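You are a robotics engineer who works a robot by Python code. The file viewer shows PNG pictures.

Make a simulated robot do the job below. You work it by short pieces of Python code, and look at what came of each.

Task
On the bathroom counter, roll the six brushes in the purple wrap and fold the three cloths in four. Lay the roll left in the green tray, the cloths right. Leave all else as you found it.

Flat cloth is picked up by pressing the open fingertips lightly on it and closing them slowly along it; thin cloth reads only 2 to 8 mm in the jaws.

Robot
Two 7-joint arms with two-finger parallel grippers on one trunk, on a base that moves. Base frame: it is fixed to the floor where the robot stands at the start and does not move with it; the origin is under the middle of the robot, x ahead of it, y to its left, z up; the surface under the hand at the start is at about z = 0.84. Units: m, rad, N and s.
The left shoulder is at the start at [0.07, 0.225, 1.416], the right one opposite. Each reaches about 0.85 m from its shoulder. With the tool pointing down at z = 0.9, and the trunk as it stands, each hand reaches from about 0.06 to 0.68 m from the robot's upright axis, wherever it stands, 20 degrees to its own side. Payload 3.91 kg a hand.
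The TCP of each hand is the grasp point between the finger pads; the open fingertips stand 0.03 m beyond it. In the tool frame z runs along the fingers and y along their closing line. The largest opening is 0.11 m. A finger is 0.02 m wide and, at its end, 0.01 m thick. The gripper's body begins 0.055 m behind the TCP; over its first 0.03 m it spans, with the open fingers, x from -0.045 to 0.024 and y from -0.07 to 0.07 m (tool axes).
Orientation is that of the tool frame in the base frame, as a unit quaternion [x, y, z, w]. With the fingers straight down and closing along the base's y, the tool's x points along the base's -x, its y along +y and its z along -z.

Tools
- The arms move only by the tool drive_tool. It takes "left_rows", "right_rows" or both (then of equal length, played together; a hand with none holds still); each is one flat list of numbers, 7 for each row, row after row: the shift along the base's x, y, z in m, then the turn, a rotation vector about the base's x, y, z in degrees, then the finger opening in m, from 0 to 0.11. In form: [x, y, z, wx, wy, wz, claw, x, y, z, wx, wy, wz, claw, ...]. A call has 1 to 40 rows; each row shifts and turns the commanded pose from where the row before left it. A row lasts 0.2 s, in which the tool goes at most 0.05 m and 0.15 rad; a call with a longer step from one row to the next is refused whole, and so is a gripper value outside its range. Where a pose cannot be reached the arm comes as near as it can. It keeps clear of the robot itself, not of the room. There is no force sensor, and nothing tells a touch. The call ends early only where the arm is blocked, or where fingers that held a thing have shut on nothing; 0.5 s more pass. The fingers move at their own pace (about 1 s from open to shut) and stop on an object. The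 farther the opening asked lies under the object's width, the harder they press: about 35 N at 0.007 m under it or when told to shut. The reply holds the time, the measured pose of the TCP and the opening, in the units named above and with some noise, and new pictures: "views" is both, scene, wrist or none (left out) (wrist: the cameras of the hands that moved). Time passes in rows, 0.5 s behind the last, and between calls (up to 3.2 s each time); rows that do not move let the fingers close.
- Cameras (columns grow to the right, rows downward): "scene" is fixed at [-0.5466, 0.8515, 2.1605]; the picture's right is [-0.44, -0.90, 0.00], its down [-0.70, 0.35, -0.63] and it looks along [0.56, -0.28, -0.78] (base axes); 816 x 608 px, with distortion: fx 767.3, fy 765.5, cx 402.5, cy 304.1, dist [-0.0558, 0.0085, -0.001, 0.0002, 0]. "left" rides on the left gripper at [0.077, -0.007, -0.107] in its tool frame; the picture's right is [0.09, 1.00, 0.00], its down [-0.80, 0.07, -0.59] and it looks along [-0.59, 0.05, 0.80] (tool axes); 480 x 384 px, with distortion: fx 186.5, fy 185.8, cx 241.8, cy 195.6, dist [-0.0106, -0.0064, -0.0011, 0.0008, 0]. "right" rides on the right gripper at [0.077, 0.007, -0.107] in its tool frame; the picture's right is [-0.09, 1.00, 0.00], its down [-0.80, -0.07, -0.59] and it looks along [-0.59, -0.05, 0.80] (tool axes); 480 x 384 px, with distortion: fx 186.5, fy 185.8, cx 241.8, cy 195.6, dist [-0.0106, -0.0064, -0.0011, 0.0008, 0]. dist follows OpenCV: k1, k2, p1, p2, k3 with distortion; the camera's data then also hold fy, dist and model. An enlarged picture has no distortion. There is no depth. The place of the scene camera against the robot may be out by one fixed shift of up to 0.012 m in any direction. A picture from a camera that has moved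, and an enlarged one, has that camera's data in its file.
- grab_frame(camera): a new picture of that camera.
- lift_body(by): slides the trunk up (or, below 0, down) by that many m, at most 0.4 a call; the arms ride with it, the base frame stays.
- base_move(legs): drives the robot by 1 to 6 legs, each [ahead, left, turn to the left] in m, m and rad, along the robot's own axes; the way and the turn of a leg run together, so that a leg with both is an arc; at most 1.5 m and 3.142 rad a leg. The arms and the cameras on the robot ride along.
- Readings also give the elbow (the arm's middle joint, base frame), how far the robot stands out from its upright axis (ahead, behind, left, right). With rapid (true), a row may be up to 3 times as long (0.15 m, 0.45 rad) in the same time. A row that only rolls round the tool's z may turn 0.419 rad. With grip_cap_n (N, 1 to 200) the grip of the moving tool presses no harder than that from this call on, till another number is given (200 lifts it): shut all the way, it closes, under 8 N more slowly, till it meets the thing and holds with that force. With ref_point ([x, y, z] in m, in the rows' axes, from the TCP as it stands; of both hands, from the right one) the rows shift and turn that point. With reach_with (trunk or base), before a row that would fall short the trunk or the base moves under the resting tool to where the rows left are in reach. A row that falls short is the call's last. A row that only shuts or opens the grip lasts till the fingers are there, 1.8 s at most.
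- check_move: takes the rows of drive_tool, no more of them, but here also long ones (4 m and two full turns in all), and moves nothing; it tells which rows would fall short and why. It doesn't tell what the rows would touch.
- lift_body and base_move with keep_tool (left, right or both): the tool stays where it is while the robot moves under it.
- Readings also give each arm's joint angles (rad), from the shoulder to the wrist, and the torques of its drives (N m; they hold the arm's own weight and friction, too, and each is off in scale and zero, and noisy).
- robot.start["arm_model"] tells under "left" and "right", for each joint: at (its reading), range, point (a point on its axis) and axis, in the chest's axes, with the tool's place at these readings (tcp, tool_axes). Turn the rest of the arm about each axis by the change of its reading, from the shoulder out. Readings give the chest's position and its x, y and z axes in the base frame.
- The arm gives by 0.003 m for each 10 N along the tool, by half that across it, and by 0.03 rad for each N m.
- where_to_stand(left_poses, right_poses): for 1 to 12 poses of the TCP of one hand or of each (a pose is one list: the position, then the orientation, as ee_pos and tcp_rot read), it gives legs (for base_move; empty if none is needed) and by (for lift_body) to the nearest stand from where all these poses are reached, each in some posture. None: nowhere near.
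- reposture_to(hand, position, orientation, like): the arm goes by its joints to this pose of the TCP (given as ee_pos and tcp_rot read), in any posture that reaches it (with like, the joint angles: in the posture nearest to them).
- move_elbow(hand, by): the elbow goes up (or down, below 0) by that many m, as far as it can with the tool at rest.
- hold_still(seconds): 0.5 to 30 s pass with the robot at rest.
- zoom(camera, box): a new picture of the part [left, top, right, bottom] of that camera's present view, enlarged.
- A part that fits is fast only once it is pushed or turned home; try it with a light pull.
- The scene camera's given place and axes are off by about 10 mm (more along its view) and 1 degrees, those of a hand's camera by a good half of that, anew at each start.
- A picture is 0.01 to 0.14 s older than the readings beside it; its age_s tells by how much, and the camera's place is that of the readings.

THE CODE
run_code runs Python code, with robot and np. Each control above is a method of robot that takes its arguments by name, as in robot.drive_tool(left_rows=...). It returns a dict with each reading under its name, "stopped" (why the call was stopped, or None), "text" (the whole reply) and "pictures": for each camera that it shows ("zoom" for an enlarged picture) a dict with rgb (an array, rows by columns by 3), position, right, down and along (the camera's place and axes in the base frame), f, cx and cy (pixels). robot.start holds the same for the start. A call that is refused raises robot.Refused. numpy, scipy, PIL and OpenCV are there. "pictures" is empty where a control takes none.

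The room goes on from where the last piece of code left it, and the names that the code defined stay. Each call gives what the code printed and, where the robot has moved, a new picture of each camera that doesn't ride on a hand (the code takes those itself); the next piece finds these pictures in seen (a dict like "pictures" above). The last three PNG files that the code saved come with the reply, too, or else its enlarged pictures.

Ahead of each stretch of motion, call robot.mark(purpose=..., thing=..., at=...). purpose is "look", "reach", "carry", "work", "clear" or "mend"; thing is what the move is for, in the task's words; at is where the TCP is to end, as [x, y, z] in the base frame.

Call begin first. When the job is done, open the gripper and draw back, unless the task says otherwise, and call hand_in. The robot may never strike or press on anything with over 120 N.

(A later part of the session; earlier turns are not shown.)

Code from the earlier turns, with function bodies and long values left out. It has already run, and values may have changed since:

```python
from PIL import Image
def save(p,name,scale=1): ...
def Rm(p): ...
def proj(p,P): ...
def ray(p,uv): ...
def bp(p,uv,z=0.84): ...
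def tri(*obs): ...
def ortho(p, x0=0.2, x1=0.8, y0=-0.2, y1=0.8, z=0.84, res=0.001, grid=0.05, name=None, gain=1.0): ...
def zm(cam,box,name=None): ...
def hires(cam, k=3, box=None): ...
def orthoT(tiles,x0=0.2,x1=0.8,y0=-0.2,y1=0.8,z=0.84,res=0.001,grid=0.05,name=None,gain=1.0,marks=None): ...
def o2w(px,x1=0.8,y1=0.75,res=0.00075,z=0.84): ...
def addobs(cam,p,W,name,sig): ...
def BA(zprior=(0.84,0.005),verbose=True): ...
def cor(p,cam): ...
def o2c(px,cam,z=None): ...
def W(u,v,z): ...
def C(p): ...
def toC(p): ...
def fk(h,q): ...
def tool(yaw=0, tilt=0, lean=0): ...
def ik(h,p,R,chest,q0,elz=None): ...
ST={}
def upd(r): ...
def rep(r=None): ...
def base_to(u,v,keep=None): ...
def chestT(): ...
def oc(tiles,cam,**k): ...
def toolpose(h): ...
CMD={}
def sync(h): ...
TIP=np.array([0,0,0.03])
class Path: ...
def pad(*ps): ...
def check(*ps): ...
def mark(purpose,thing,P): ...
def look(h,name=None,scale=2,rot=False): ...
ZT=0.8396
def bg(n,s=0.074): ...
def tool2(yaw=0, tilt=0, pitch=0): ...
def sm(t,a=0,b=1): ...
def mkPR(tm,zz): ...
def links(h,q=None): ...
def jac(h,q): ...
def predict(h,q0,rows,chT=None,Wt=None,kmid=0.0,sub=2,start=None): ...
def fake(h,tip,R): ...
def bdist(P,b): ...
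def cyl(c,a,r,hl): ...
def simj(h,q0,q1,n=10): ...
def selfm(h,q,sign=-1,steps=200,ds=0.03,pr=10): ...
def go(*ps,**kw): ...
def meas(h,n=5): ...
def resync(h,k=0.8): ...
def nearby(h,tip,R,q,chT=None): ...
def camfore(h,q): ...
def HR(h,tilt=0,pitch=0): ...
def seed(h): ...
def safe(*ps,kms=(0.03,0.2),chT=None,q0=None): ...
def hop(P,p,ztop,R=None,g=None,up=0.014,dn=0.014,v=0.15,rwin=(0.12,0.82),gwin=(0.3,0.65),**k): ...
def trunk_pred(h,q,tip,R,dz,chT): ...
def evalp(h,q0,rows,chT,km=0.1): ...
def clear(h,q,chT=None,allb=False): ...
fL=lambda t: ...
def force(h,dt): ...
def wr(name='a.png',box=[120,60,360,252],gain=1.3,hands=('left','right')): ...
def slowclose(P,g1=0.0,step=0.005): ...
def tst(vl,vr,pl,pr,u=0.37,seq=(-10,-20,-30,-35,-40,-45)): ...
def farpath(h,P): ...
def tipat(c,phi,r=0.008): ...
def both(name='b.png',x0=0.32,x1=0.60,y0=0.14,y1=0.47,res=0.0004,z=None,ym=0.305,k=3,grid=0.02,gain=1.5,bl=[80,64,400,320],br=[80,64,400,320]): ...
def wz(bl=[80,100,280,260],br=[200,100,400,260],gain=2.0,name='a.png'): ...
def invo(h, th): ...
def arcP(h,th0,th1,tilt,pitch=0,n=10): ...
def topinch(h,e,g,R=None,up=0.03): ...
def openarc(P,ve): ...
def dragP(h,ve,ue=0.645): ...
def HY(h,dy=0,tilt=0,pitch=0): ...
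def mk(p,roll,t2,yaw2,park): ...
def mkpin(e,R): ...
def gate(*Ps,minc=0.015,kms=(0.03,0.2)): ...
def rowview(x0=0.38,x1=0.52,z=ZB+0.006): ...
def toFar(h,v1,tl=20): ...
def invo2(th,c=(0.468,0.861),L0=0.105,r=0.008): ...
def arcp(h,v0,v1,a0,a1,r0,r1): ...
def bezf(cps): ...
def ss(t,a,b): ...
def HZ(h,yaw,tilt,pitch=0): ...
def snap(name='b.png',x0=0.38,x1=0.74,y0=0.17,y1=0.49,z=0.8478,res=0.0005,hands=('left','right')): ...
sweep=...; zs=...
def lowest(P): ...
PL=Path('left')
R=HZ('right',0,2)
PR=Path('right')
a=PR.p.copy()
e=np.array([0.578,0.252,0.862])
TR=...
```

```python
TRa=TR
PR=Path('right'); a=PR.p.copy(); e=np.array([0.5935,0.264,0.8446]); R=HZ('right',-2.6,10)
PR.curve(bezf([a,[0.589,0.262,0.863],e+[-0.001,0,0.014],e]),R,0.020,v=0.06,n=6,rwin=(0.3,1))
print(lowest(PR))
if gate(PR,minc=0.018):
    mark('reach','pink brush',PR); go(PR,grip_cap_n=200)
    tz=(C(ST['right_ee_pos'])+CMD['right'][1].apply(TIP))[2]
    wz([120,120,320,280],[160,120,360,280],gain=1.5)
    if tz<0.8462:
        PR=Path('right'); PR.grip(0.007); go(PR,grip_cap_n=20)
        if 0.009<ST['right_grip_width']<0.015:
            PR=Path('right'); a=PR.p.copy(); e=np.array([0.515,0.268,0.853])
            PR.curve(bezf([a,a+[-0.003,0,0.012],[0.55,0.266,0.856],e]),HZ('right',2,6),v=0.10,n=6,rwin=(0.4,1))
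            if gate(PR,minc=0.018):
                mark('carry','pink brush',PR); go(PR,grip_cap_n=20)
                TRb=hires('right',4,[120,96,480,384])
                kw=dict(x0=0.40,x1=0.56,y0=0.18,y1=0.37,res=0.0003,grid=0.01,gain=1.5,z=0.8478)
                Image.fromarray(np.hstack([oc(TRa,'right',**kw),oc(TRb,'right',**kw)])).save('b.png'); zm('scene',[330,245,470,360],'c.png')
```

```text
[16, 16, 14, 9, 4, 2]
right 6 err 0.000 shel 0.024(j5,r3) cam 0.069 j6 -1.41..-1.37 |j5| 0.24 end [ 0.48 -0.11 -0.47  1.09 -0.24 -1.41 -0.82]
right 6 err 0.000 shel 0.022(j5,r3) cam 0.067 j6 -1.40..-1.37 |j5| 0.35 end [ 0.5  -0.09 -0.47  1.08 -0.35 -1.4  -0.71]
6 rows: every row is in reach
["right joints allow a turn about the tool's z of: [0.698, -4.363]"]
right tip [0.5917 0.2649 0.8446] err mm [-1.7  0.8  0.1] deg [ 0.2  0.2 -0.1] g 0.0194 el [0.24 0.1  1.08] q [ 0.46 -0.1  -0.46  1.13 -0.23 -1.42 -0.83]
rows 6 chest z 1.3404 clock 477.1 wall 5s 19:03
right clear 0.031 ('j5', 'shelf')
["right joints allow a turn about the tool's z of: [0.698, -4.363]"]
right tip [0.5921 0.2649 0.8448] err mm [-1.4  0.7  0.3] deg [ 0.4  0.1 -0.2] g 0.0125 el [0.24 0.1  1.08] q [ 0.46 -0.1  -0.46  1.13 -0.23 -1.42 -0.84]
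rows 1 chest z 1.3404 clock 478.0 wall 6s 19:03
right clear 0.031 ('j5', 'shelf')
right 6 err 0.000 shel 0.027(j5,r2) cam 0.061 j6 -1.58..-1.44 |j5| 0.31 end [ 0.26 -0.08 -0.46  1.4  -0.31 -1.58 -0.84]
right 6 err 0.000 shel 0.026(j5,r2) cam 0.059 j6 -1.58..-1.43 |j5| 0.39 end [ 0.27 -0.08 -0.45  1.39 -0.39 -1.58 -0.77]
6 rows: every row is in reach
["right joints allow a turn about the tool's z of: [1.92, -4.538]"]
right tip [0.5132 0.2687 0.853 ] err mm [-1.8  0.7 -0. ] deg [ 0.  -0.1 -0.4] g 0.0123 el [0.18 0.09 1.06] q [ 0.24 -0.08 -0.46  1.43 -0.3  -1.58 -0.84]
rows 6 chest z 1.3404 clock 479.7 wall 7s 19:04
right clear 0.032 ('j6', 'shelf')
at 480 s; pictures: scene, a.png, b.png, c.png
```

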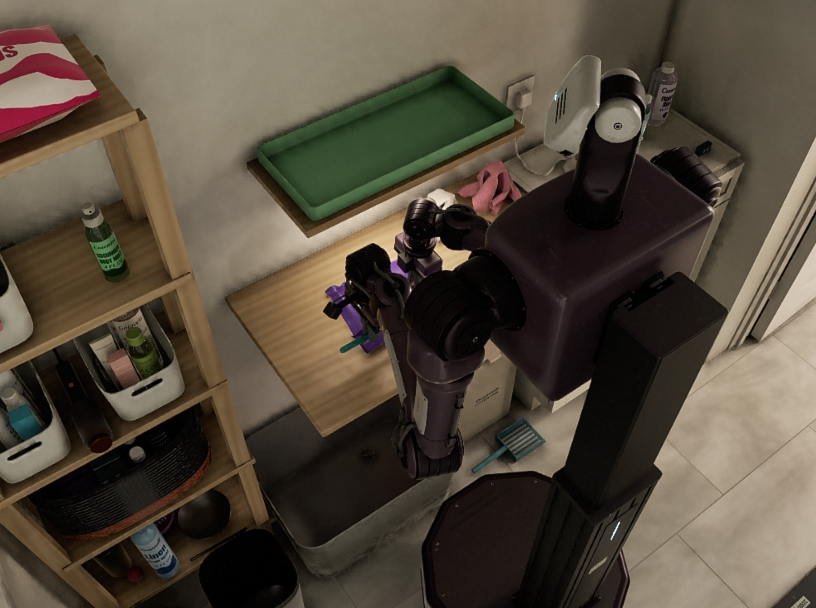

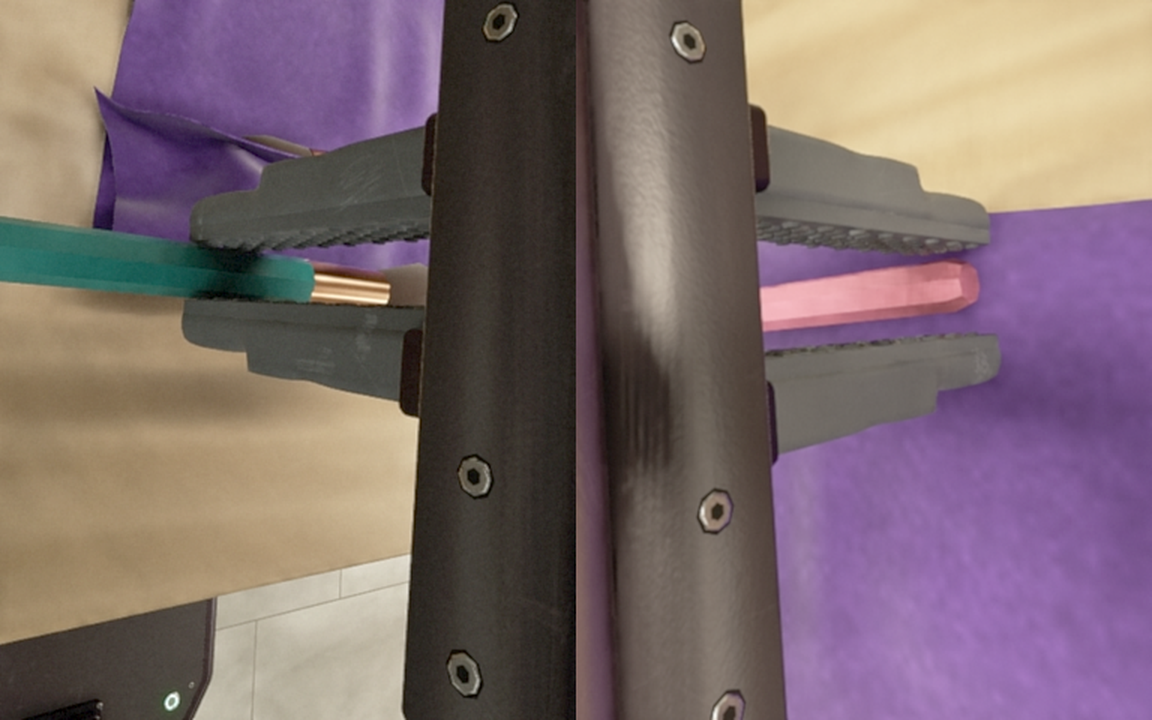

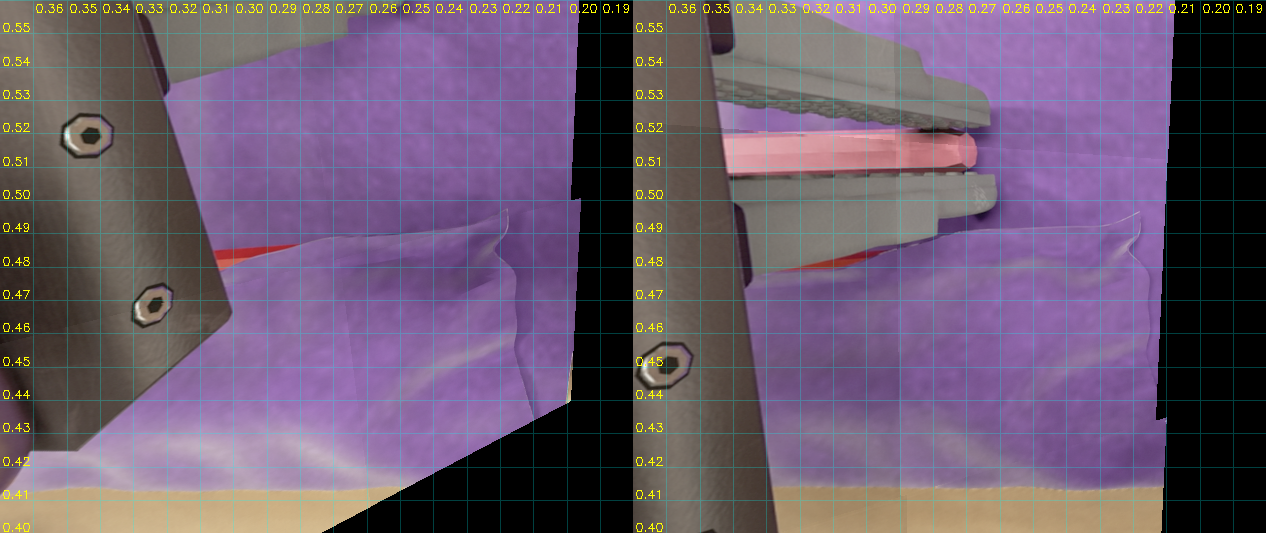

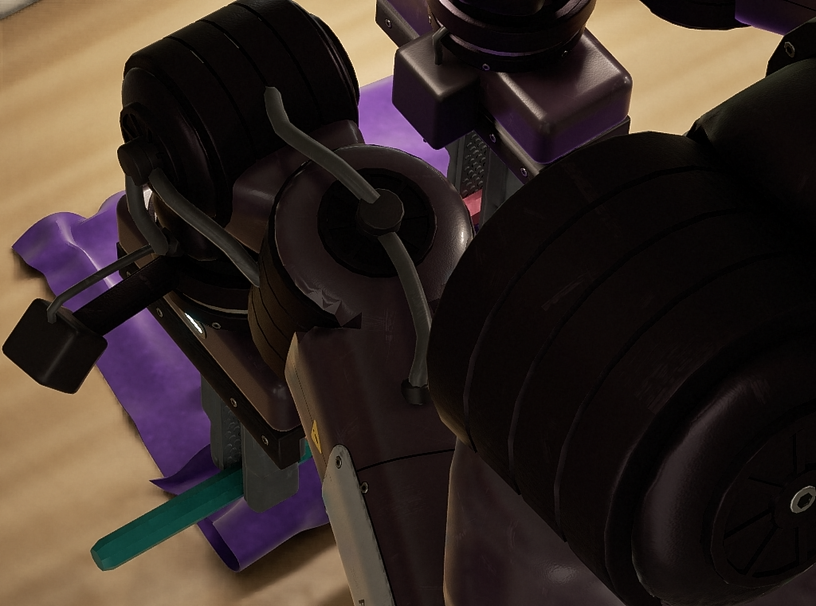

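```python
def hmap(T1,T2,c1,c2,vs,us=np.arange(0.495,0.41,-0.005),win=13):
    y1=max(vs)+0.03; y0=min(vs)-0.03
    S=sweep(T1,T2,c1,c2,0.39,0.52,y0,y1,zs,win=win); H=zs[S.argmax(0)]-ZT; Cf=S.max(0)
    print('      ',' '.join('%8.3f'%v for v in vs))
    for u in us:
        i=int((0.52-u)/0.0004); print('%.3f'%u,' '.join('%3.0f(%.1f)'%(H[i,int((y1-v)/0.0004)]*1000,Cf[i,int((y1-v)/0.0004)]) for v in vs))
hmap(TRa,TRb,'right','right',(0.315,0.30,0.285,0.27,0.255,0.24,0.225))
```

```text
0.315    0.300    0.285    0.270    0.255    0.240    0.225
0.495  24(0.2)  37(0.3)  19(0.2)  12(0.2)  18(0.5)  17(0.5)  16(0.5)
0.490  23(0.3)   7(0.5)  10(0.4)  14(0.5)  17(0.7)  17(0.7)  11(0.5)
0.485  23(0.3)   5(0.5)   9(0.3)  12(0.4)  16(0.5)   7(0.5)   8(0.6)
0.480  24(0.2)   5(0.3)  12(0.1)  17(0.4)  19(0.3)   6(0.3)   9(0.4)
0.475  29(0.4)  37(0.2)  -2(0.2)  19(0.4)  22(0.5)  19(0.5)  11(0.4)
0.470  27(0.5)  32(0.2)  37(0.1)  38(0.5)  23(0.5)  19(0.6)  16(0.5)
0.465  23(0.4)  28(0.2)  24(0.3)  25(0.6)  24(0.5)  21(0.6)  15(0.4)
0.460  38(0.3)  23(0.3)  30(0.3)  25(0.5)  23(0.6)  20(0.6)  10(0.6)
0.455  33(0.3)  20(0.2)  29(0.5)  29(0.6)  23(0.5)  18(0.7)   7(0.6)
0.450  28(0.3)  32(0.4)  29(0.6)  28(0.6)  25(0.5)  14(0.7)   8(0.5)
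0.445  22(0.4)  28(0.6)  28(0.6)  28(0.4)  23(0.6)  14(0.8)  10(0.7)
0.440  40(0.4)  25(0.7)  26(0.7)  25(0.5)  21(0.5)  13(0.7)   8(0.7)
0.435  40(0.5)  22(0.8)  23(0.7)  21(0.7)  20(0.6)  13(0.6)   6(0.6)
0.430  34(0.3)  19(0.7)  19(0.4)  18(0.7)  17(0.6)  -1(0.3)   1(0.6)
0.425  13(0.3)  17(0.7)  17(0.3)  15(0.8)  16(0.4)  -2(0.2)  -2(0.4)
0.420  12(0.5)  14(0.7)  13(0.5)  13(0.8)  15(0.3)  35(0.2)  13(0.4)
0.415  11(0.5)  12(0.7)  10(0.5)  10(0.7)  13(0.4)  28(0.2)   3(0.4)
0.410   8(0.2)   9(0.5)   7(0.4)   6(0.5)  10(0.3)  19(0.2)  -2(0.4)
at 480 s; pictures: none, as the robot has not moved
```

```python
def headpos(P,L=0.133):
    out=[]
    for p,R,g in P.rows:
        M=R.as_matrix(); out.append(np.round(p-M[:,2]*0.003-M[:,0]*L+[0,0,0.001-ZT],4).tolist())
    return out
PR=Path('right'); a=PR.p.copy(); R=HZ('right',13,6,-4.5)
e=np.array([0.5365,0.147,0.8568])
PR.curve(bezf([a,[0.528,0.25,0.859],[0.54,0.18,0.860],e]),R,v=0.14,n=6,rwin=(0.35,1))
PR.line(e+[-0.031,0,0],v=0.03,n=5)
print(headpos(PR)); print(lowest(PR))
gate(PR,minc=0.018)
```

```text
[[0.5154, 0.3905, 0.0196], [0.5223, 0.3682, 0.0218], [0.521, 0.3415, 0.02], [0.5175, 0.314, 0.0171], [0.5119, 0.2894, 0.0134], [0.5074, 0.2766, 0.0108], [0.505, 0.2766, 0.0108], [0.5002, 0.2766, 0.0108], [0.4947, 0.2766, 0.0108], [0.4891, 0.2766, 0.0108], [0.4836, 0.2766, 0.0108], [0.4788, 0.2766, 0.0108], [0.4764, 0.2766, 0.0108]]
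[14, 16, 17, 17, 16, 15, 15, 15, 15, 15, 15, 15, 15]
right 13 err 0.000 shel 0.027(j6,r4) cam 0.061 j6 -1.62..-1.58 |j5| 0.50 end [ 0.13  0.03 -0.22  1.6  -0.5  -1.62 -1.09]
right 13 err 0.000 shel 0.027(j5,r4) cam 0.061 j6 -1.62..-1.58 |j5| 0.52 end [ 0.13  0.03 -0.22  1.6  -0.51 -1.62 -1.08]
13 rows: every row is in reach
at 480 s; pictures: scene
```

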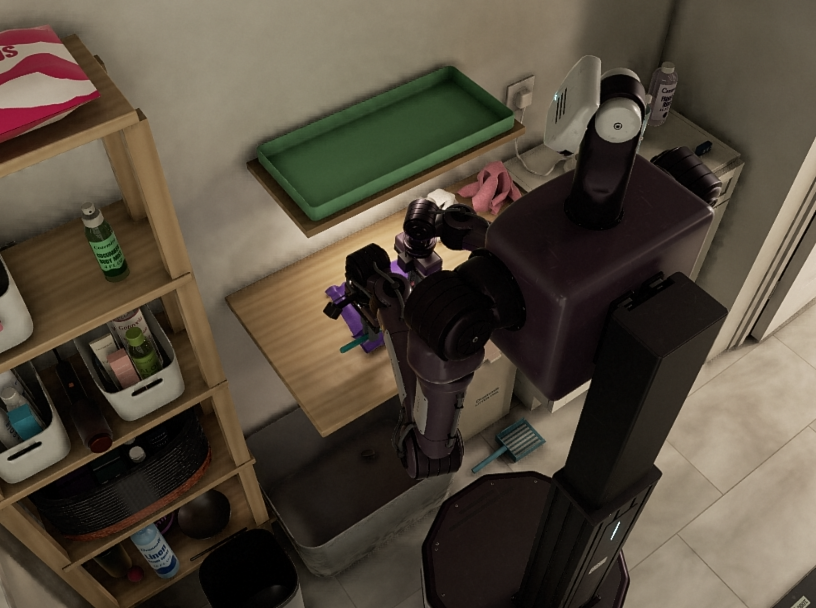

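```python
mark('mend','brushes under the flap: square their right end',PR); go(PR,grip_cap_n=20)
PR=Path('right'); a=PR.p.copy(); e=np.array([0.497,0.243,0.866])
PR.curve(bezf([a,a+[0.014,0,0.003],[0.512,0.20,0.868],e]),HZ('right',0,8,0),v=0.12,n=6,rwin=(0.1,0.8))
print(headpos(PR)); print(lowest(PR))
if gate(PR,minc=0.018):
    mark('carry','pink brush',PR); go(PR,grip_cap_n=20)
    TRc=hires('right',4,[120,96,480,384]); TL=hires('left',4,[0,96,360,288])
    kw=dict(x0=0.39,x1=0.53,res=0.00025,grid=0.01,gain=1.5,z=0.8478)
    Image.fromarray(np.hstack([oc(TL,'left',y0=0.34,y1=0.48,**kw),oc(TRc,'right',y0=0.18,y1=0.35,**kw)])).save('b.png'); zm('scene',[330,245,470,360],'c.png')
```

```text
["right joints allow a turn about the tool's z of: [5.585, -2.618]"]
right tip [0.5042 0.1483 0.8562] err mm [-1.2  1.1 -0.5] deg [0.4 0.1 0.2] g 0.0123 el [0.14 0.05 1.04] q [ 0.11  0.02 -0.21  1.62 -0.51 -1.62 -1.09]
rows 13 chest z 1.3404 clock 483.3 wall 31s 19:07
right clear 0.028 ('j6', 'shelf')
[[0.4863, 0.2833, 0.0145], [0.4971, 0.3036, 0.0211], [0.5023, 0.3263, 0.0264], [0.5045, 0.3483, 0.0303], [0.4997, 0.3667, 0.0306], [0.4966, 0.376, 0.0304]]
[17, 21, 23, 25, 25, 25]
right 6 err 0.000 shel 0.020(j6,r5) cam 0.058 j6 -1.62..-1.61 |j5| 0.48 end [ 0.17 -0.03 -0.44  1.57 -0.32 -1.61 -0.81]
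right 6 err 0.000 shel 0.020(j6,r5) cam 0.058 j6 -1.62..-1.61 |j5| 0.48 end [ 0.17 -0.02 -0.45  1.57 -0.32 -1.61 -0.81]
6 rows: every row is in reach
["right joints allow a turn about the tool's z of: [3.665, -3.142]"]
right tip [0.4956 0.2449 0.8656] err mm [-1.5  1.8 -0.4] deg [ 0.2 -0.1  0. ] g 0.0123 el [0.15 0.07 1.05] q [ 0.15 -0.02 -0.44  1.59 -0.34 -1.61 -0.8 ]
rows 6 chest z 1.3404 clock 484.9 wall 7s 19:07
right clear 0.019 ('j6', 'shelf')
at 485 s; pictures: scene, b.png, c.png
```

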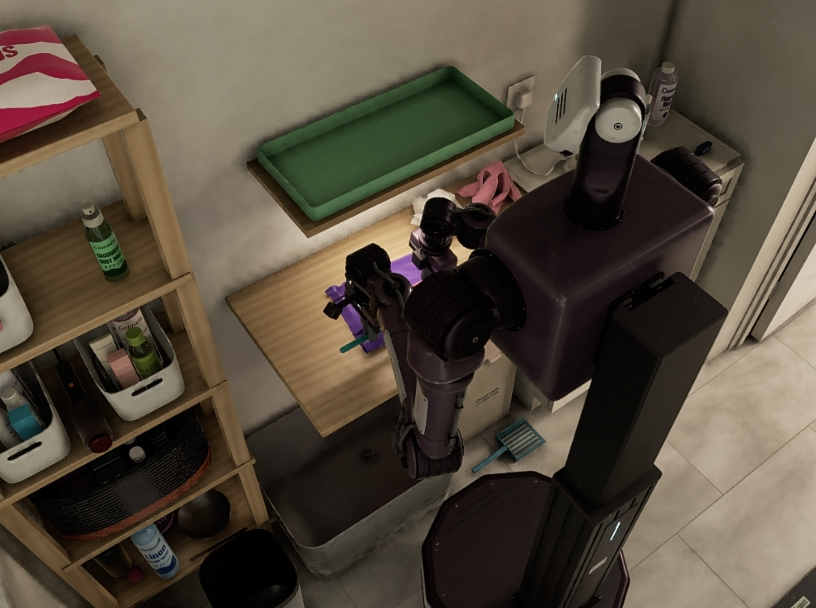

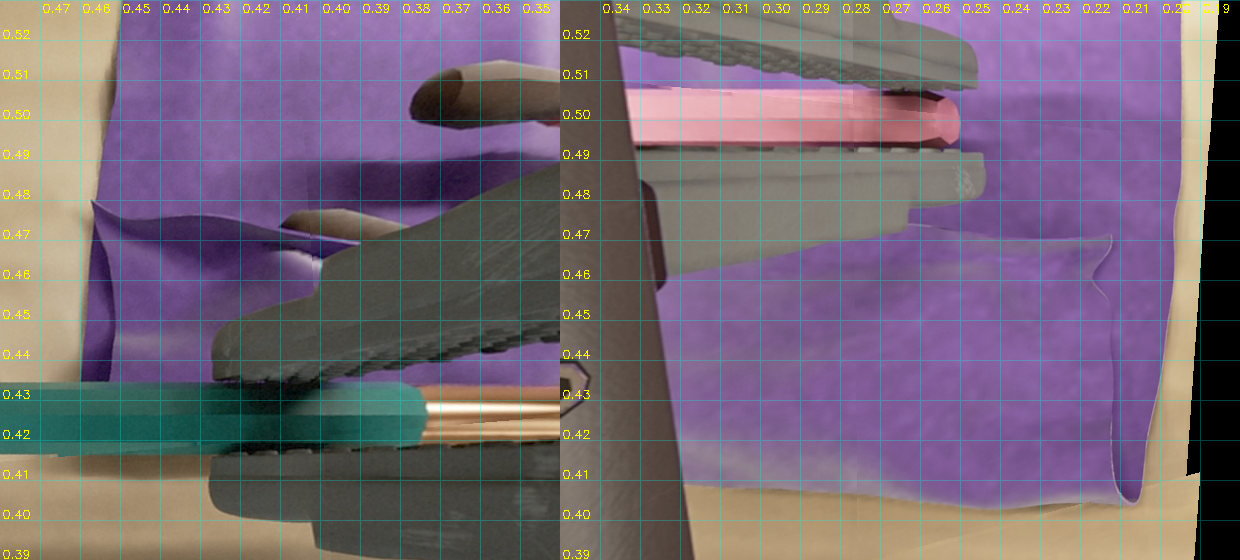

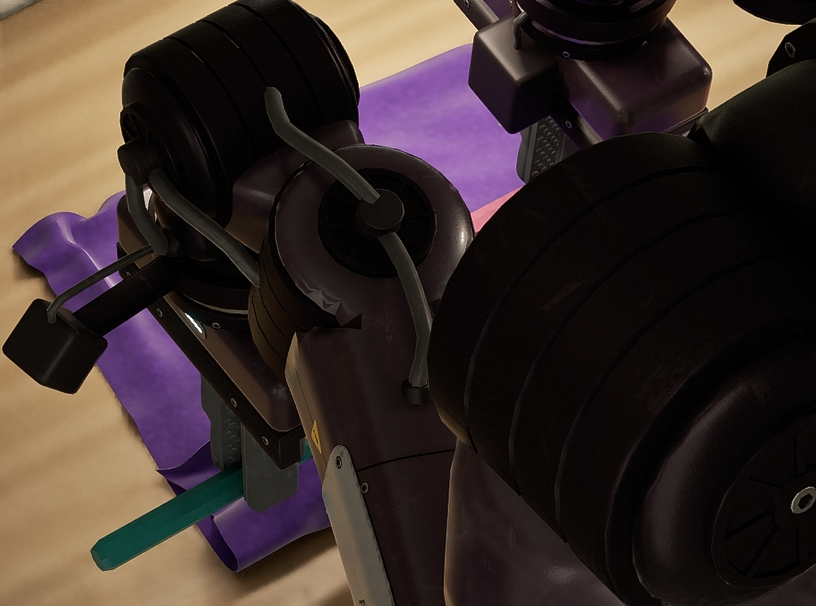

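```python
PR=Path('right'); a=PR.p.copy(); PR.curve(bezf([a,[0.512,0.235,0.863],[0.532,0.198,0.857]]),HZ('right',-2,8,0),v=0.10,n=5)
PL=Path('left'); a=PL.p.copy(); e=np.array([0.4922,0.335,0.8460])
PL.curve(bezf([a,[0.45,0.40,0.895],[0.492,0.35,0.888],e+[0,0.002,0.03],e]),HZ('left',-2.5,8),v=0.10,n=10,fR=lambda t:HZ('left',-2.5*t,2+6*t+9*np.sin(np.pi*t)))
print([np.round(r[0],3).tolist() for r in PL.rows])
if gate(PL,PR,minc=0.018):
    mark('carry','teal brush',PL); go(PL,PR,grip_cap_n=20)
    tz=(C(ST['left_ee_pos'])+CMD['left'][1].apply(TIP))[2]
    if tz<0.8475:
        PL=Path('left'); PL.grip(0.017); go(PL,grip_cap_n=20,quiet=True)
        PL=Path('left'); a=PL.p.copy()
        PL.curve(bezf([a,a+[0.001,0,0.022],[0.495,0.35,0.872],[0.485,0.40,0.882],[0.47,0.44,0.885]]),HZ('left',-2,12),0.06,v=0.12,n=8,gwin=(0.6,0.9),rwin=(0.2,0.6))
        print(lowest(PL))
        if gate(PL,minc=0.018):
            mark('clear','teal brush',PL); go(PL,grip_cap_n=200)
    TRc=hires('right',4,[120,96,480,384]); TL=hires('left',4,[0,96,360,288])
    kw=dict(x0=0.39,x1=0.55,res=0.00025,grid=0.01,gain=1.5,z=0.8478)
    Image.fromarray(np.hstack([oc(TL,'left',y0=0.31,y1=0.48,**kw),oc(TRc,'right',y0=0.18,y1=0.33,**kw)])).save('b.png')
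```

```text
[[0.424, 0.438, 0.899], [0.433, 0.426, 0.898], [0.444, 0.411, 0.896], [0.454, 0.397, 0.893], [0.465, 0.382, 0.89], [0.475, 0.368, 0.886], [0.484, 0.353, 0.88], [0.49, 0.341, 0.868], [0.492, 0.336, 0.854], [0.492, 0.335, 0.846]]
left 10 err 0.000 shel 0.037(j6,r8) cam 0.077 j6 -1.80..-1.54 |j5| 0.37 end [ 0.11  0.   -0.51  1.58  0.27 -1.55 -1.36]
left 10 err 0.000 shel 0.032(j6,r8) cam 0.069 j6 -1.80..-1.54 |j5| 0.33 end [ 0.11  0.01 -0.45  1.59 -0.06 -1.55 -1.1 ]
right 5 err 0.000 shel 0.022(j6,r1) cam 0.059 j6 -1.60..-1.56 |j5| 0.36 end [ 0.22 -0.02 -0.32  1.48 -0.36 -1.56 -0.87]
right 5 err 0.000 shel 0.022(j6,r1) cam 0.059 j6 -1.60..-1.56 |j5| 0.37 end [ 0.22 -0.02 -0.31  1.48 -0.37 -1.56 -0.85]
10 rows: every row is in reach
["left joints allow a turn about the tool's z of: [4.538, -1.92]", "right joints allow a turn about the tool's z of: [2.967, -4.363]"]
left tip [0.4923 0.3359 0.8462] err mm [0.  0.8 0.2] deg [ 0.3 -0.2 -0.2] g 0.0123 el [0.14 0.5  1.04] q [ 0.11  0.02 -0.54  1.6   0.32 -1.56 -1.4 ]
right tip [0.53   0.1993 0.8566] err mm [-2.1  1.4 -0.4] deg [-0.1 -0.1 -0.1] g 0.0123 el [0.17 0.07 1.05] q [ 0.2  -0.01 -0.32  1.51 -0.36 -1.57 -0.86]
rows 10 chest z 1.3404 clock 487.8 wall 9s 19:09
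left clear 0.047 ('j6', 'shelf')
right clear 0.029 ('j6', 'shelf')
["left joints allow a turn about the tool's z of: [4.538, -1.92]"]
[12, 23, 29, 33, 36, 37, 37, 37]
left 8 err 0.000 shel 0.031(j6,r3) cam 0.077 j6 -1.59..-1.57 |j5| 0.30 end [-0.11  0.08 -0.25  1.91  0.19 -1.59 -1.53]
left 8 err 0.000 shel 0.027(j6,r3) cam 0.074 j6 -1.59..-1.57 |j5| 0.24 end [-0.11  0.05 -0.17  1.91 -0.12 -1.59 -1.31]
8 rows: every row is in reach
["left joints allow a turn about the tool's z of: [2.618, -5.411]"]
left tip [0.47   0.4411 0.8851] err mm [-0.   1.1  0.1] deg [ 0.  -0.  -0.1] g 0.0594 el [0.08 0.53 1.04] q [-0.11  0.09 -0.27  1.92  0.24 -1.59 -1.56]
rows 8 chest z 1.3404 clock 491.5 wall 6s 19:09
left clear 0.047 ('j6', 'shelf')
at 491 s; pictures: scene, b.png
```

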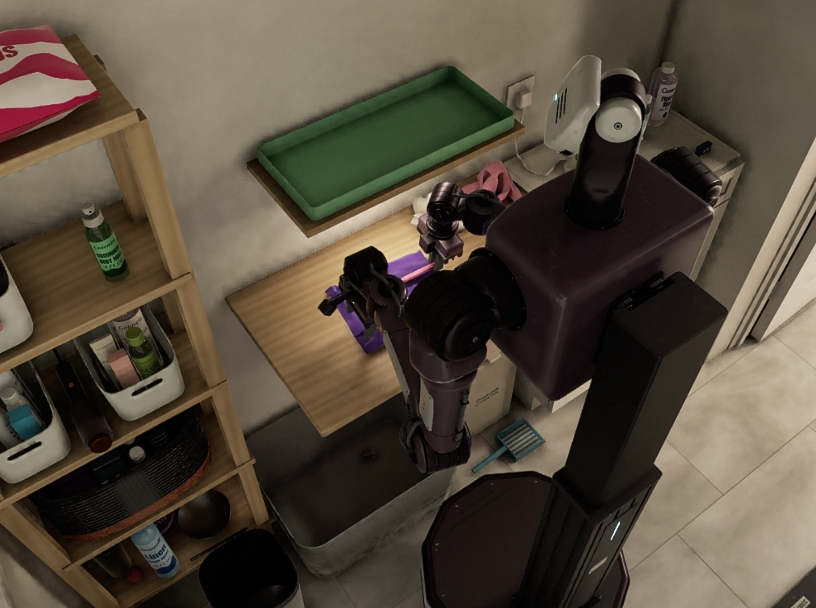

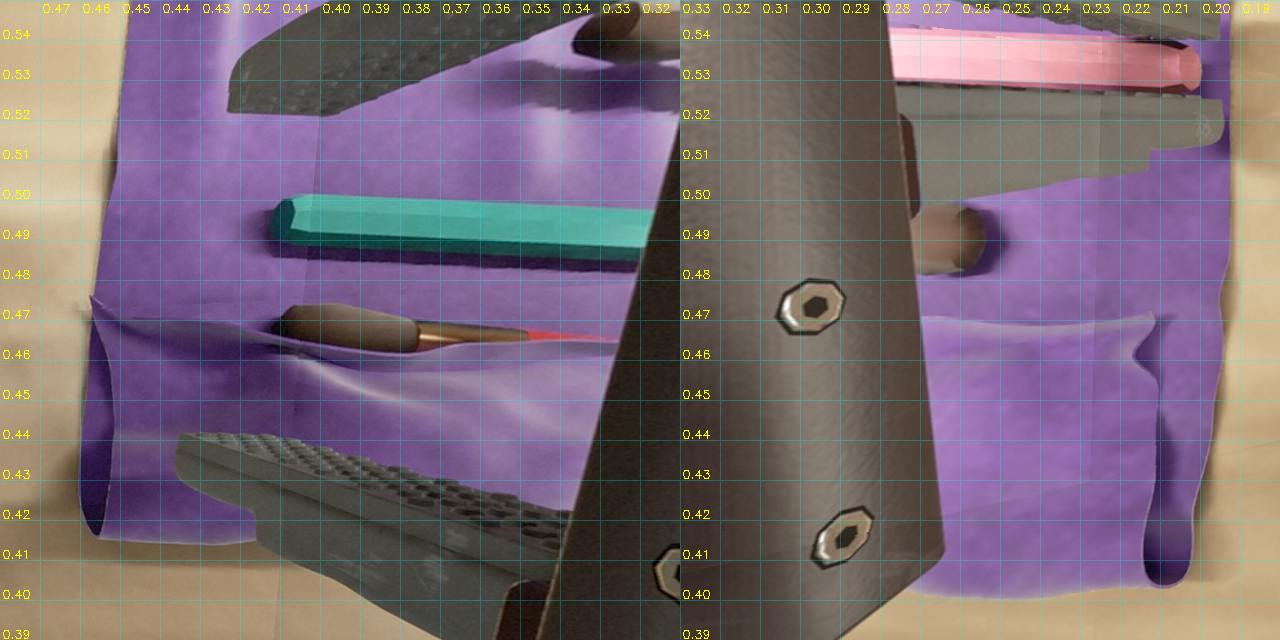

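```python
PR=Path('right'); a=PR.p.copy(); R=HZ('right',-0.8,4,0); e=np.array([0.514,0.2305,0.8474])
PR.curve(bezf([a,[0.526,0.225,0.853],e+[0.006,0,0],e]),R,v=0.08,n=3,ease=(True,False))
PR.line([0.4783,0.2305,0.8474],v=0.03,n=6,ease=(False,True))
a=PR.p.copy(); PR.curve(bezf([a,a+[0.012,0,0.002],[0.494,0.234,0.858],[0.492,0.238,0.865]]),HZ('right',-2,8,0),v=0.06,n=4)
print(headpos(PR)); print(lowest(PR))
if gate(PR,minc=0.018):
    mark('work','brushes: push the row snug',PR); go(PR,grip_cap_n=20)
    TRc=hires('right',4,[120,96,480,384]); TL=hires('left',4,[0,96,360,288])
    kw=dict(x0=0.38,x1=0.52,res=0.00025,grid=0.01,gain=1.5,z=0.8478)
    Image.fromarray(np.hstack([oc(TL,'left',y0=0.31,y1=0.48,**kw),oc(TRc,'right',y0=0.18,y1=0.33,**kw)])).save('b.png'); zm('scene',[330,265,450,360],'c.png')
```

```text
[[0.5349, 0.336, 0.0206], [0.5319, 0.3453, 0.0187], [0.5264, 0.3567, 0.0153], [0.5156, 0.3635, 0.0118], [0.51, 0.3635, 0.0118], [0.5043, 0.3635, 0.0118], [0.4987, 0.3635, 0.0118], [0.493, 0.3635, 0.0118], [0.4873, 0.3635, 0.0118], [0.4824, 0.3635, 0.0118], [0.4799, 0.3635, 0.0118], [0.4847, 0.3637, 0.0129], [0.4926, 0.3654, 0.0178], [0.4963, 0.3688, 0.0254], [0.4962, 0.3709, 0.0294]]
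[15, 13, 10, 7, 7, 7, 7, 7, 7, 7, 7, 8, 12, 20, 24]
right 15 err 0.000 shel 0.021(j6,r15) cam 0.057 j6 -1.63..-1.57 |j5| 0.36 end [ 0.15 -0.01 -0.44  1.59 -0.33 -1.61 -0.77]
right 15 err 0.000 shel 0.021(j6,r15) cam 0.057 j6 -1.63..-1.57 |j5| 0.38 end [ 0.15 -0.01 -0.44  1.59 -0.34 -1.61 -0.76]
15 rows: every row is in reach
["right joints allow a turn about the tool's z of: [5.236, -3.142]"]
right tip [0.4903 0.2396 0.8647] err mm [-1.8  1.4 -0.3] deg [ 0.3 -0.1 -0. ] g 0.0123 el [0.15 0.07 1.05] q [ 0.13 -0.01 -0.44  1.61 -0.34 -1.61 -0.77]
rows 15 chest z 1.3404 clock 494.9 wall 22s 19:10
right clear 0.021 ('j6', 'shelf')
at 495 s; pictures: scene, b.png, c.png
```

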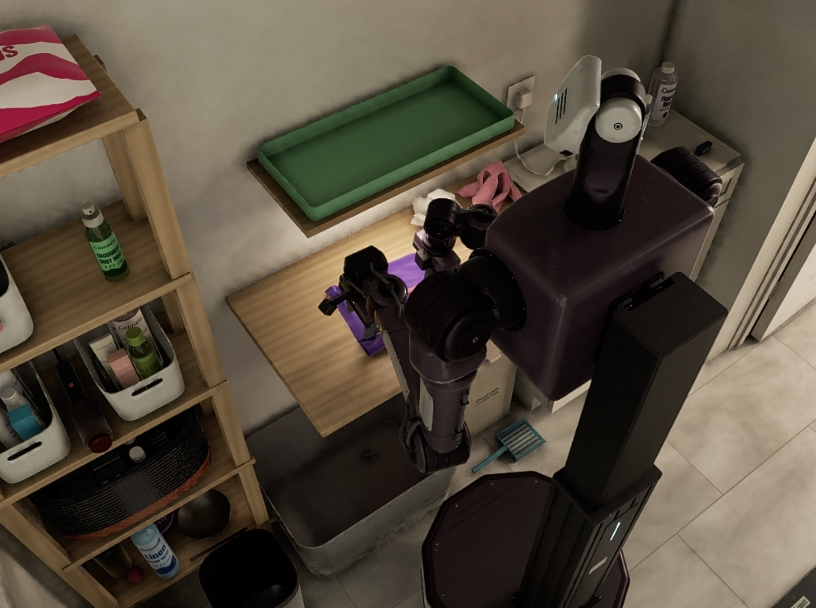

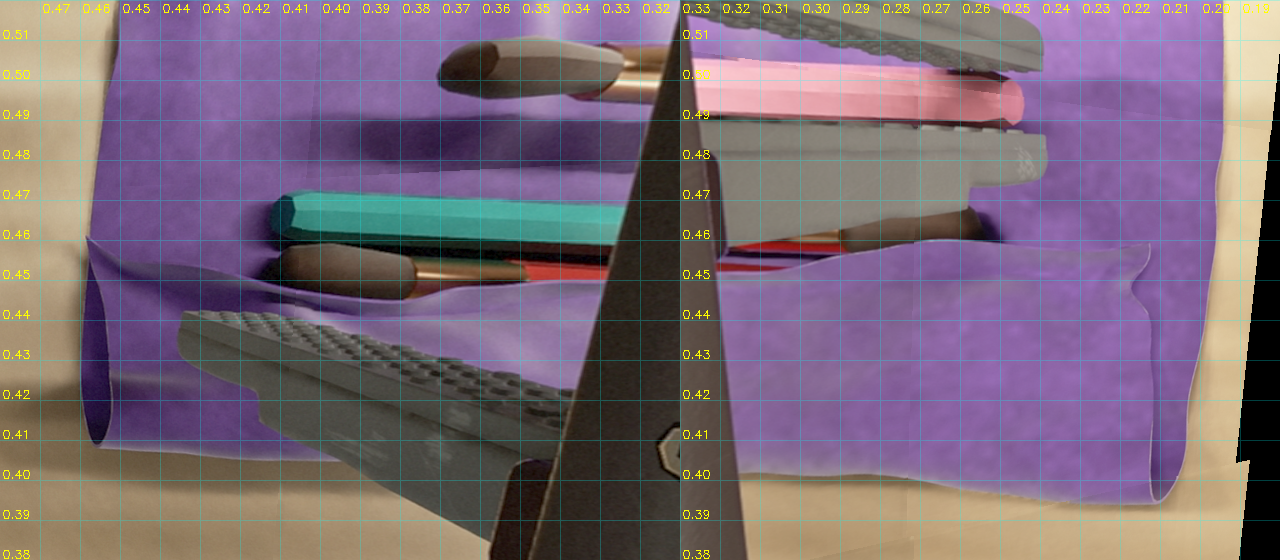

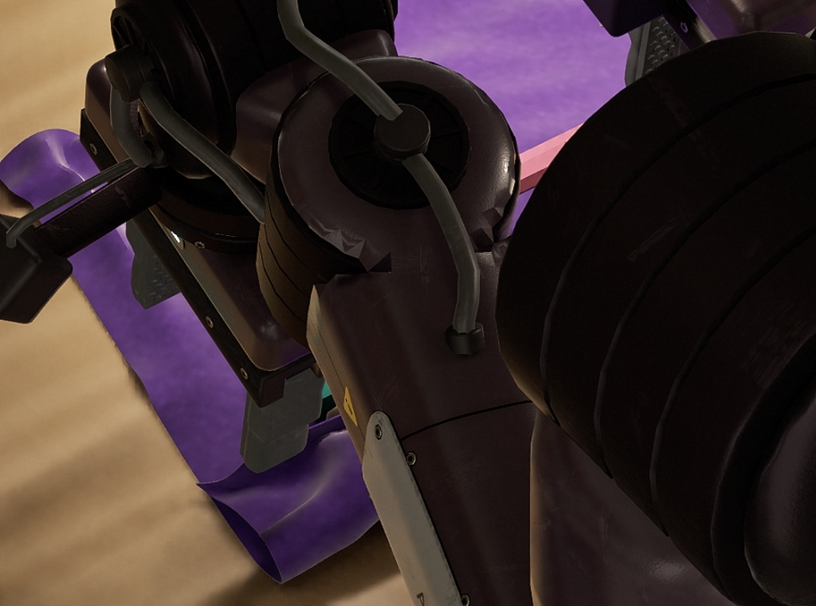

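```python
PR=Path('right'); a=PR.p.copy(); R=HZ('right',-1.8,1,-0.5); e=np.array([0.4425,0.2385,0.8613])
PR.curve(bezf([a,[0.475,0.238,0.874],[0.438,0.2385,0.886],[0.4385,0.2385,0.873],e]),R,v=0.06,n=8,fR=lambda t:HZ('right',-1.8,8+5*np.sin(np.pi*min(1,t/0.7))-7*ss(t,0.5,0.95),-0.5*t))
print(headpos(PR)); print(lowest(PR))
if gate(PR,minc=0.018):
    mark('carry','pink brush onto the others',PR); go(PR,grip_cap_n=20)
    TL=hires('left',4,[0,96,360,288]); kw=dict(x0=0.39,x1=0.50,res=0.0002,grid=0.01,gain=1.6,z=0.863)
    Image.fromarray(np.hstack([oc(TL,'left',y0=0.32,y1=0.46,**kw),oc(hires('right',4,[120,96,360,288]),'right',y0=0.20,y1=0.31,**kw)])).save('b.png')
```

```text
[[0.492, 0.371, 0.0311], [0.4845, 0.371, 0.0343], [0.475, 0.3711, 0.0374], [0.4649, 0.3712, 0.0399], [0.4543, 0.3713, 0.0406], [0.4467, 0.3714, 0.0375], [0.4454, 0.3715, 0.0291], [0.4466, 0.3715, 0.0245]]
[25, 28, 31, 33, 34, 33, 26, 21]
right 8 err 0.000 shel 0.021(j6,r1) cam 0.051 j6 -1.74..-1.58 |j5| 0.33 end [ 0.05 -0.06 -0.41  1.66 -0.33 -1.73 -0.81]
right 8 err 0.000 shel 0.021(j6,r1) cam 0.051 j6 -1.74..-1.58 |j5| 0.33 end [ 0.05 -0.05 -0.42  1.66 -0.29 -1.73 -0.83]
8 rows: every row is in reach
["right joints allow a turn about the tool's z of: [0.524, -1.222]"]
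right tip [0.4416 0.2402 0.8633] err mm [-1.1  1.5  2. ] deg [ 0.3 -0.4 -0.1] g 0.0123 el [0.12 0.08 1.04] q [ 0.04 -0.06 -0.4   1.69 -0.34 -1.73 -0.8 ]
rows 8 chest z 1.3405 clock 496.9 wall 12s 19:11
right clear 0.033 ('j6', 'shelf')
at 498 s; pictures: scene, b.png
```

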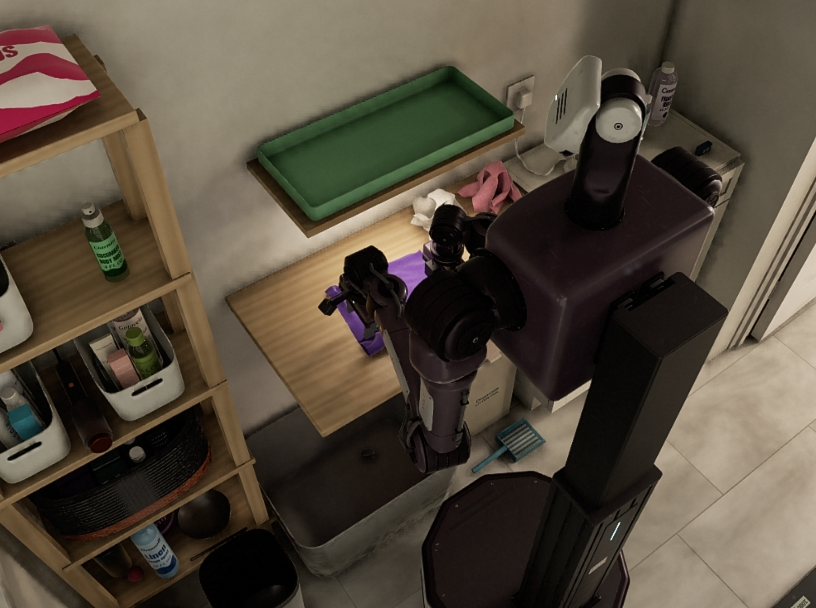

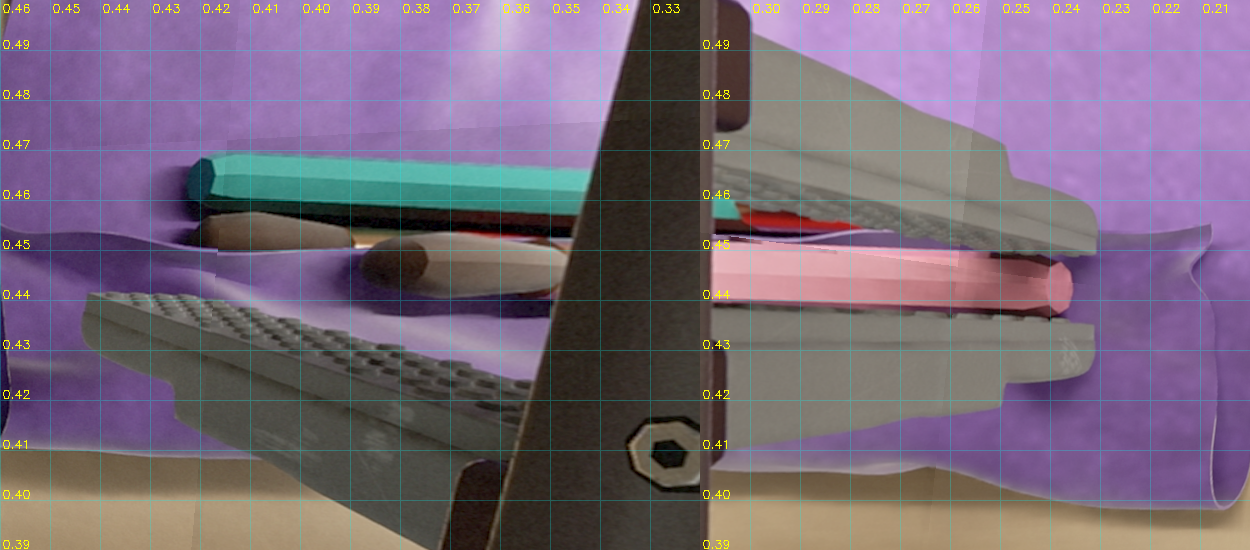

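```python
PR=Path('right'); PR.line(PR.p+[0,0,0.0032],g=0.0165,n=1); PR.rows=PR.rows[-1:]; PR.hold(2)
PR.line([0.4425,0.2165,0.8655],v=0.06,n=2)
mark('clear','pink brush',PR); go(PR,grip_cap_n=200)
TL=hires('left',3,[80,128,320,256]); kw=dict(x0=0.39,x1=0.50,res=0.0002,grid=0.01,gain=1.6,z=0.863)
Image.fromarray(np.hstack([oc(TL,'left',y0=0.32,y1=0.46,**kw),oc(hires('right',3,[160,128,400,256]),'right',y0=0.20,y1=0.31,**kw)])).save('b.png')
```

```text
["right joints allow a turn about the tool's z of: [0.524, -1.222]"]
right tip [0.441  0.218  0.8658] err mm [-1.5  1.3  0.3] deg [ 0.5  0.2 -0.1] g 0.0165 el [0.11 0.08 1.04] q [ 0.   -0.06 -0.34  1.73 -0.36 -1.74 -0.86]
rows 7 chest z 1.3404 clock 499.3 wall 20s 19:12
right clear 0.032 ('j6', 'shelf')
at 499 s; pictures: scene, b.png
```

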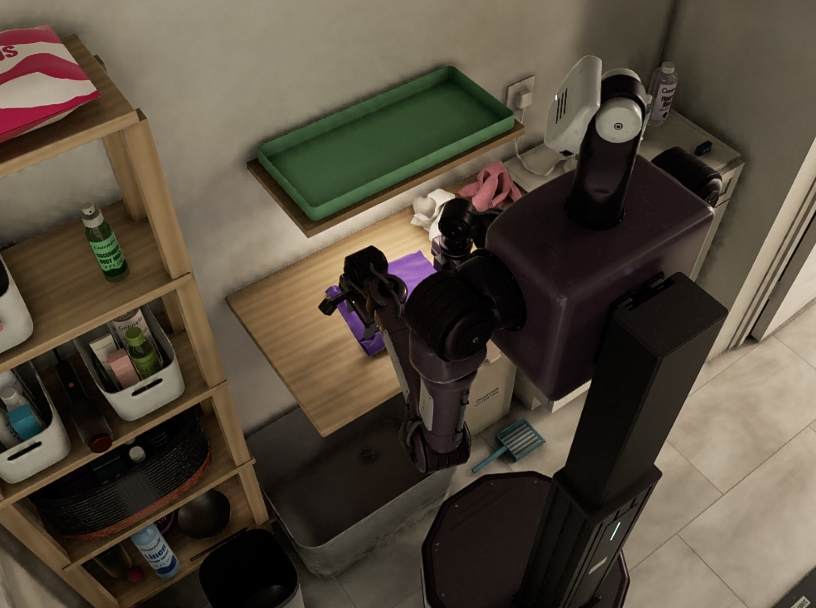

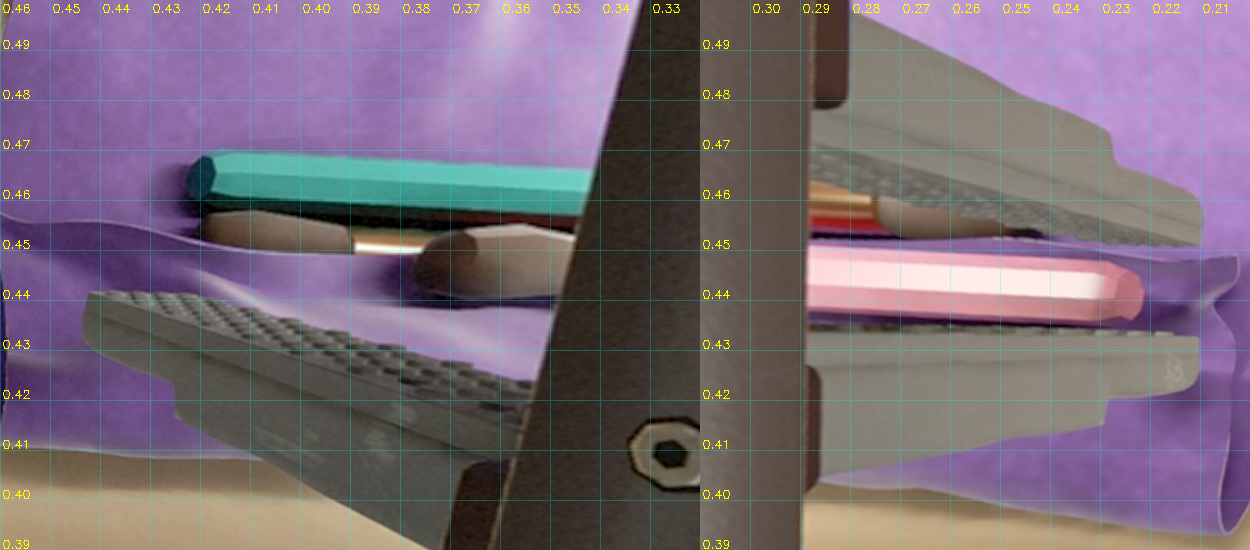

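```python
PR=Path('right'); PR.line([0.4455,0.2045,0.8645],v=0.05,n=2); PR.grip(0.0); PR.hold(2)
PR.line([0.4475,0.209,0.8622],v=0.05,n=1); PR.line([0.4485,0.2395,0.8626],v=0.04,n=4)
a=PR.p.copy(); PR.curve(bezf([a,a+[0,-0.016,0.002],[0.462,0.208,0.872],[0.49,0.208,0.870]]),HZ('right',-2,14),0.05,v=0.08,n=5,gwin=(0.7,1),rwin=(0.3,1))
print(lowest(PR))
if gate(PR,minc=0.018):
    mark('work','pink brush: push it level with the others',PR); go(PR,grip_cap_n=200)
    TL=hires('left',3,[0,128,320,256]); TR=hires('right',3,[0,128,480,256]); kw=dict(x0=0.38,x1=0.64,res=0.0003,grid=0.01,gain=1.5,z=0.8478)
    Image.fromarray(np.hstack([oc(hires('left',3,[0,128,480,256]),'left',y0=0.31,y1=0.48,**kw),oc(TR,'right',y0=0.17,y1=0.33,**kw)])).save('b.png'); zm('scene',[320,245,460,360],'c.png')
```

```text
[25, 25, 24, 25, 25, 25, 23, 22, 22, 22, 23, 23, 23, 23, 24, 27, 29, 27, 22]
right 19 err 0.000 shel 0.027(j6,r16) cam 0.052 j6 -1.74..-1.53 |j5| 0.36 end [ 0.08  0.1  -0.46  1.72 -0.29 -1.53 -0.78]
right 19 err 0.000 shel 0.028(j6,r16) cam 0.052 j6 -1.74..-1.53 |j5| 0.34 end [ 0.08  0.11 -0.47  1.73 -0.23 -1.53 -0.83]
19 rows: every row is in reach
["right joints allow a turn about the tool's z of: [5.411, -3.316]"]
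right tip [0.4886 0.2094 0.87  ] err mm [-1.4  1.3 -0. ] deg [ 0.2 -0.   0.2] g 0.0497 el [0.12 0.03 1.04] q [ 0.06  0.11 -0.46  1.74 -0.26 -1.53 -0.81]
rows 19 chest z 1.3406 clock 504.4 wall 29s 19:13
right clear 0.031 ('j6', 'shelf')
at 504 s; pictures: scene, b.png, c.png
```

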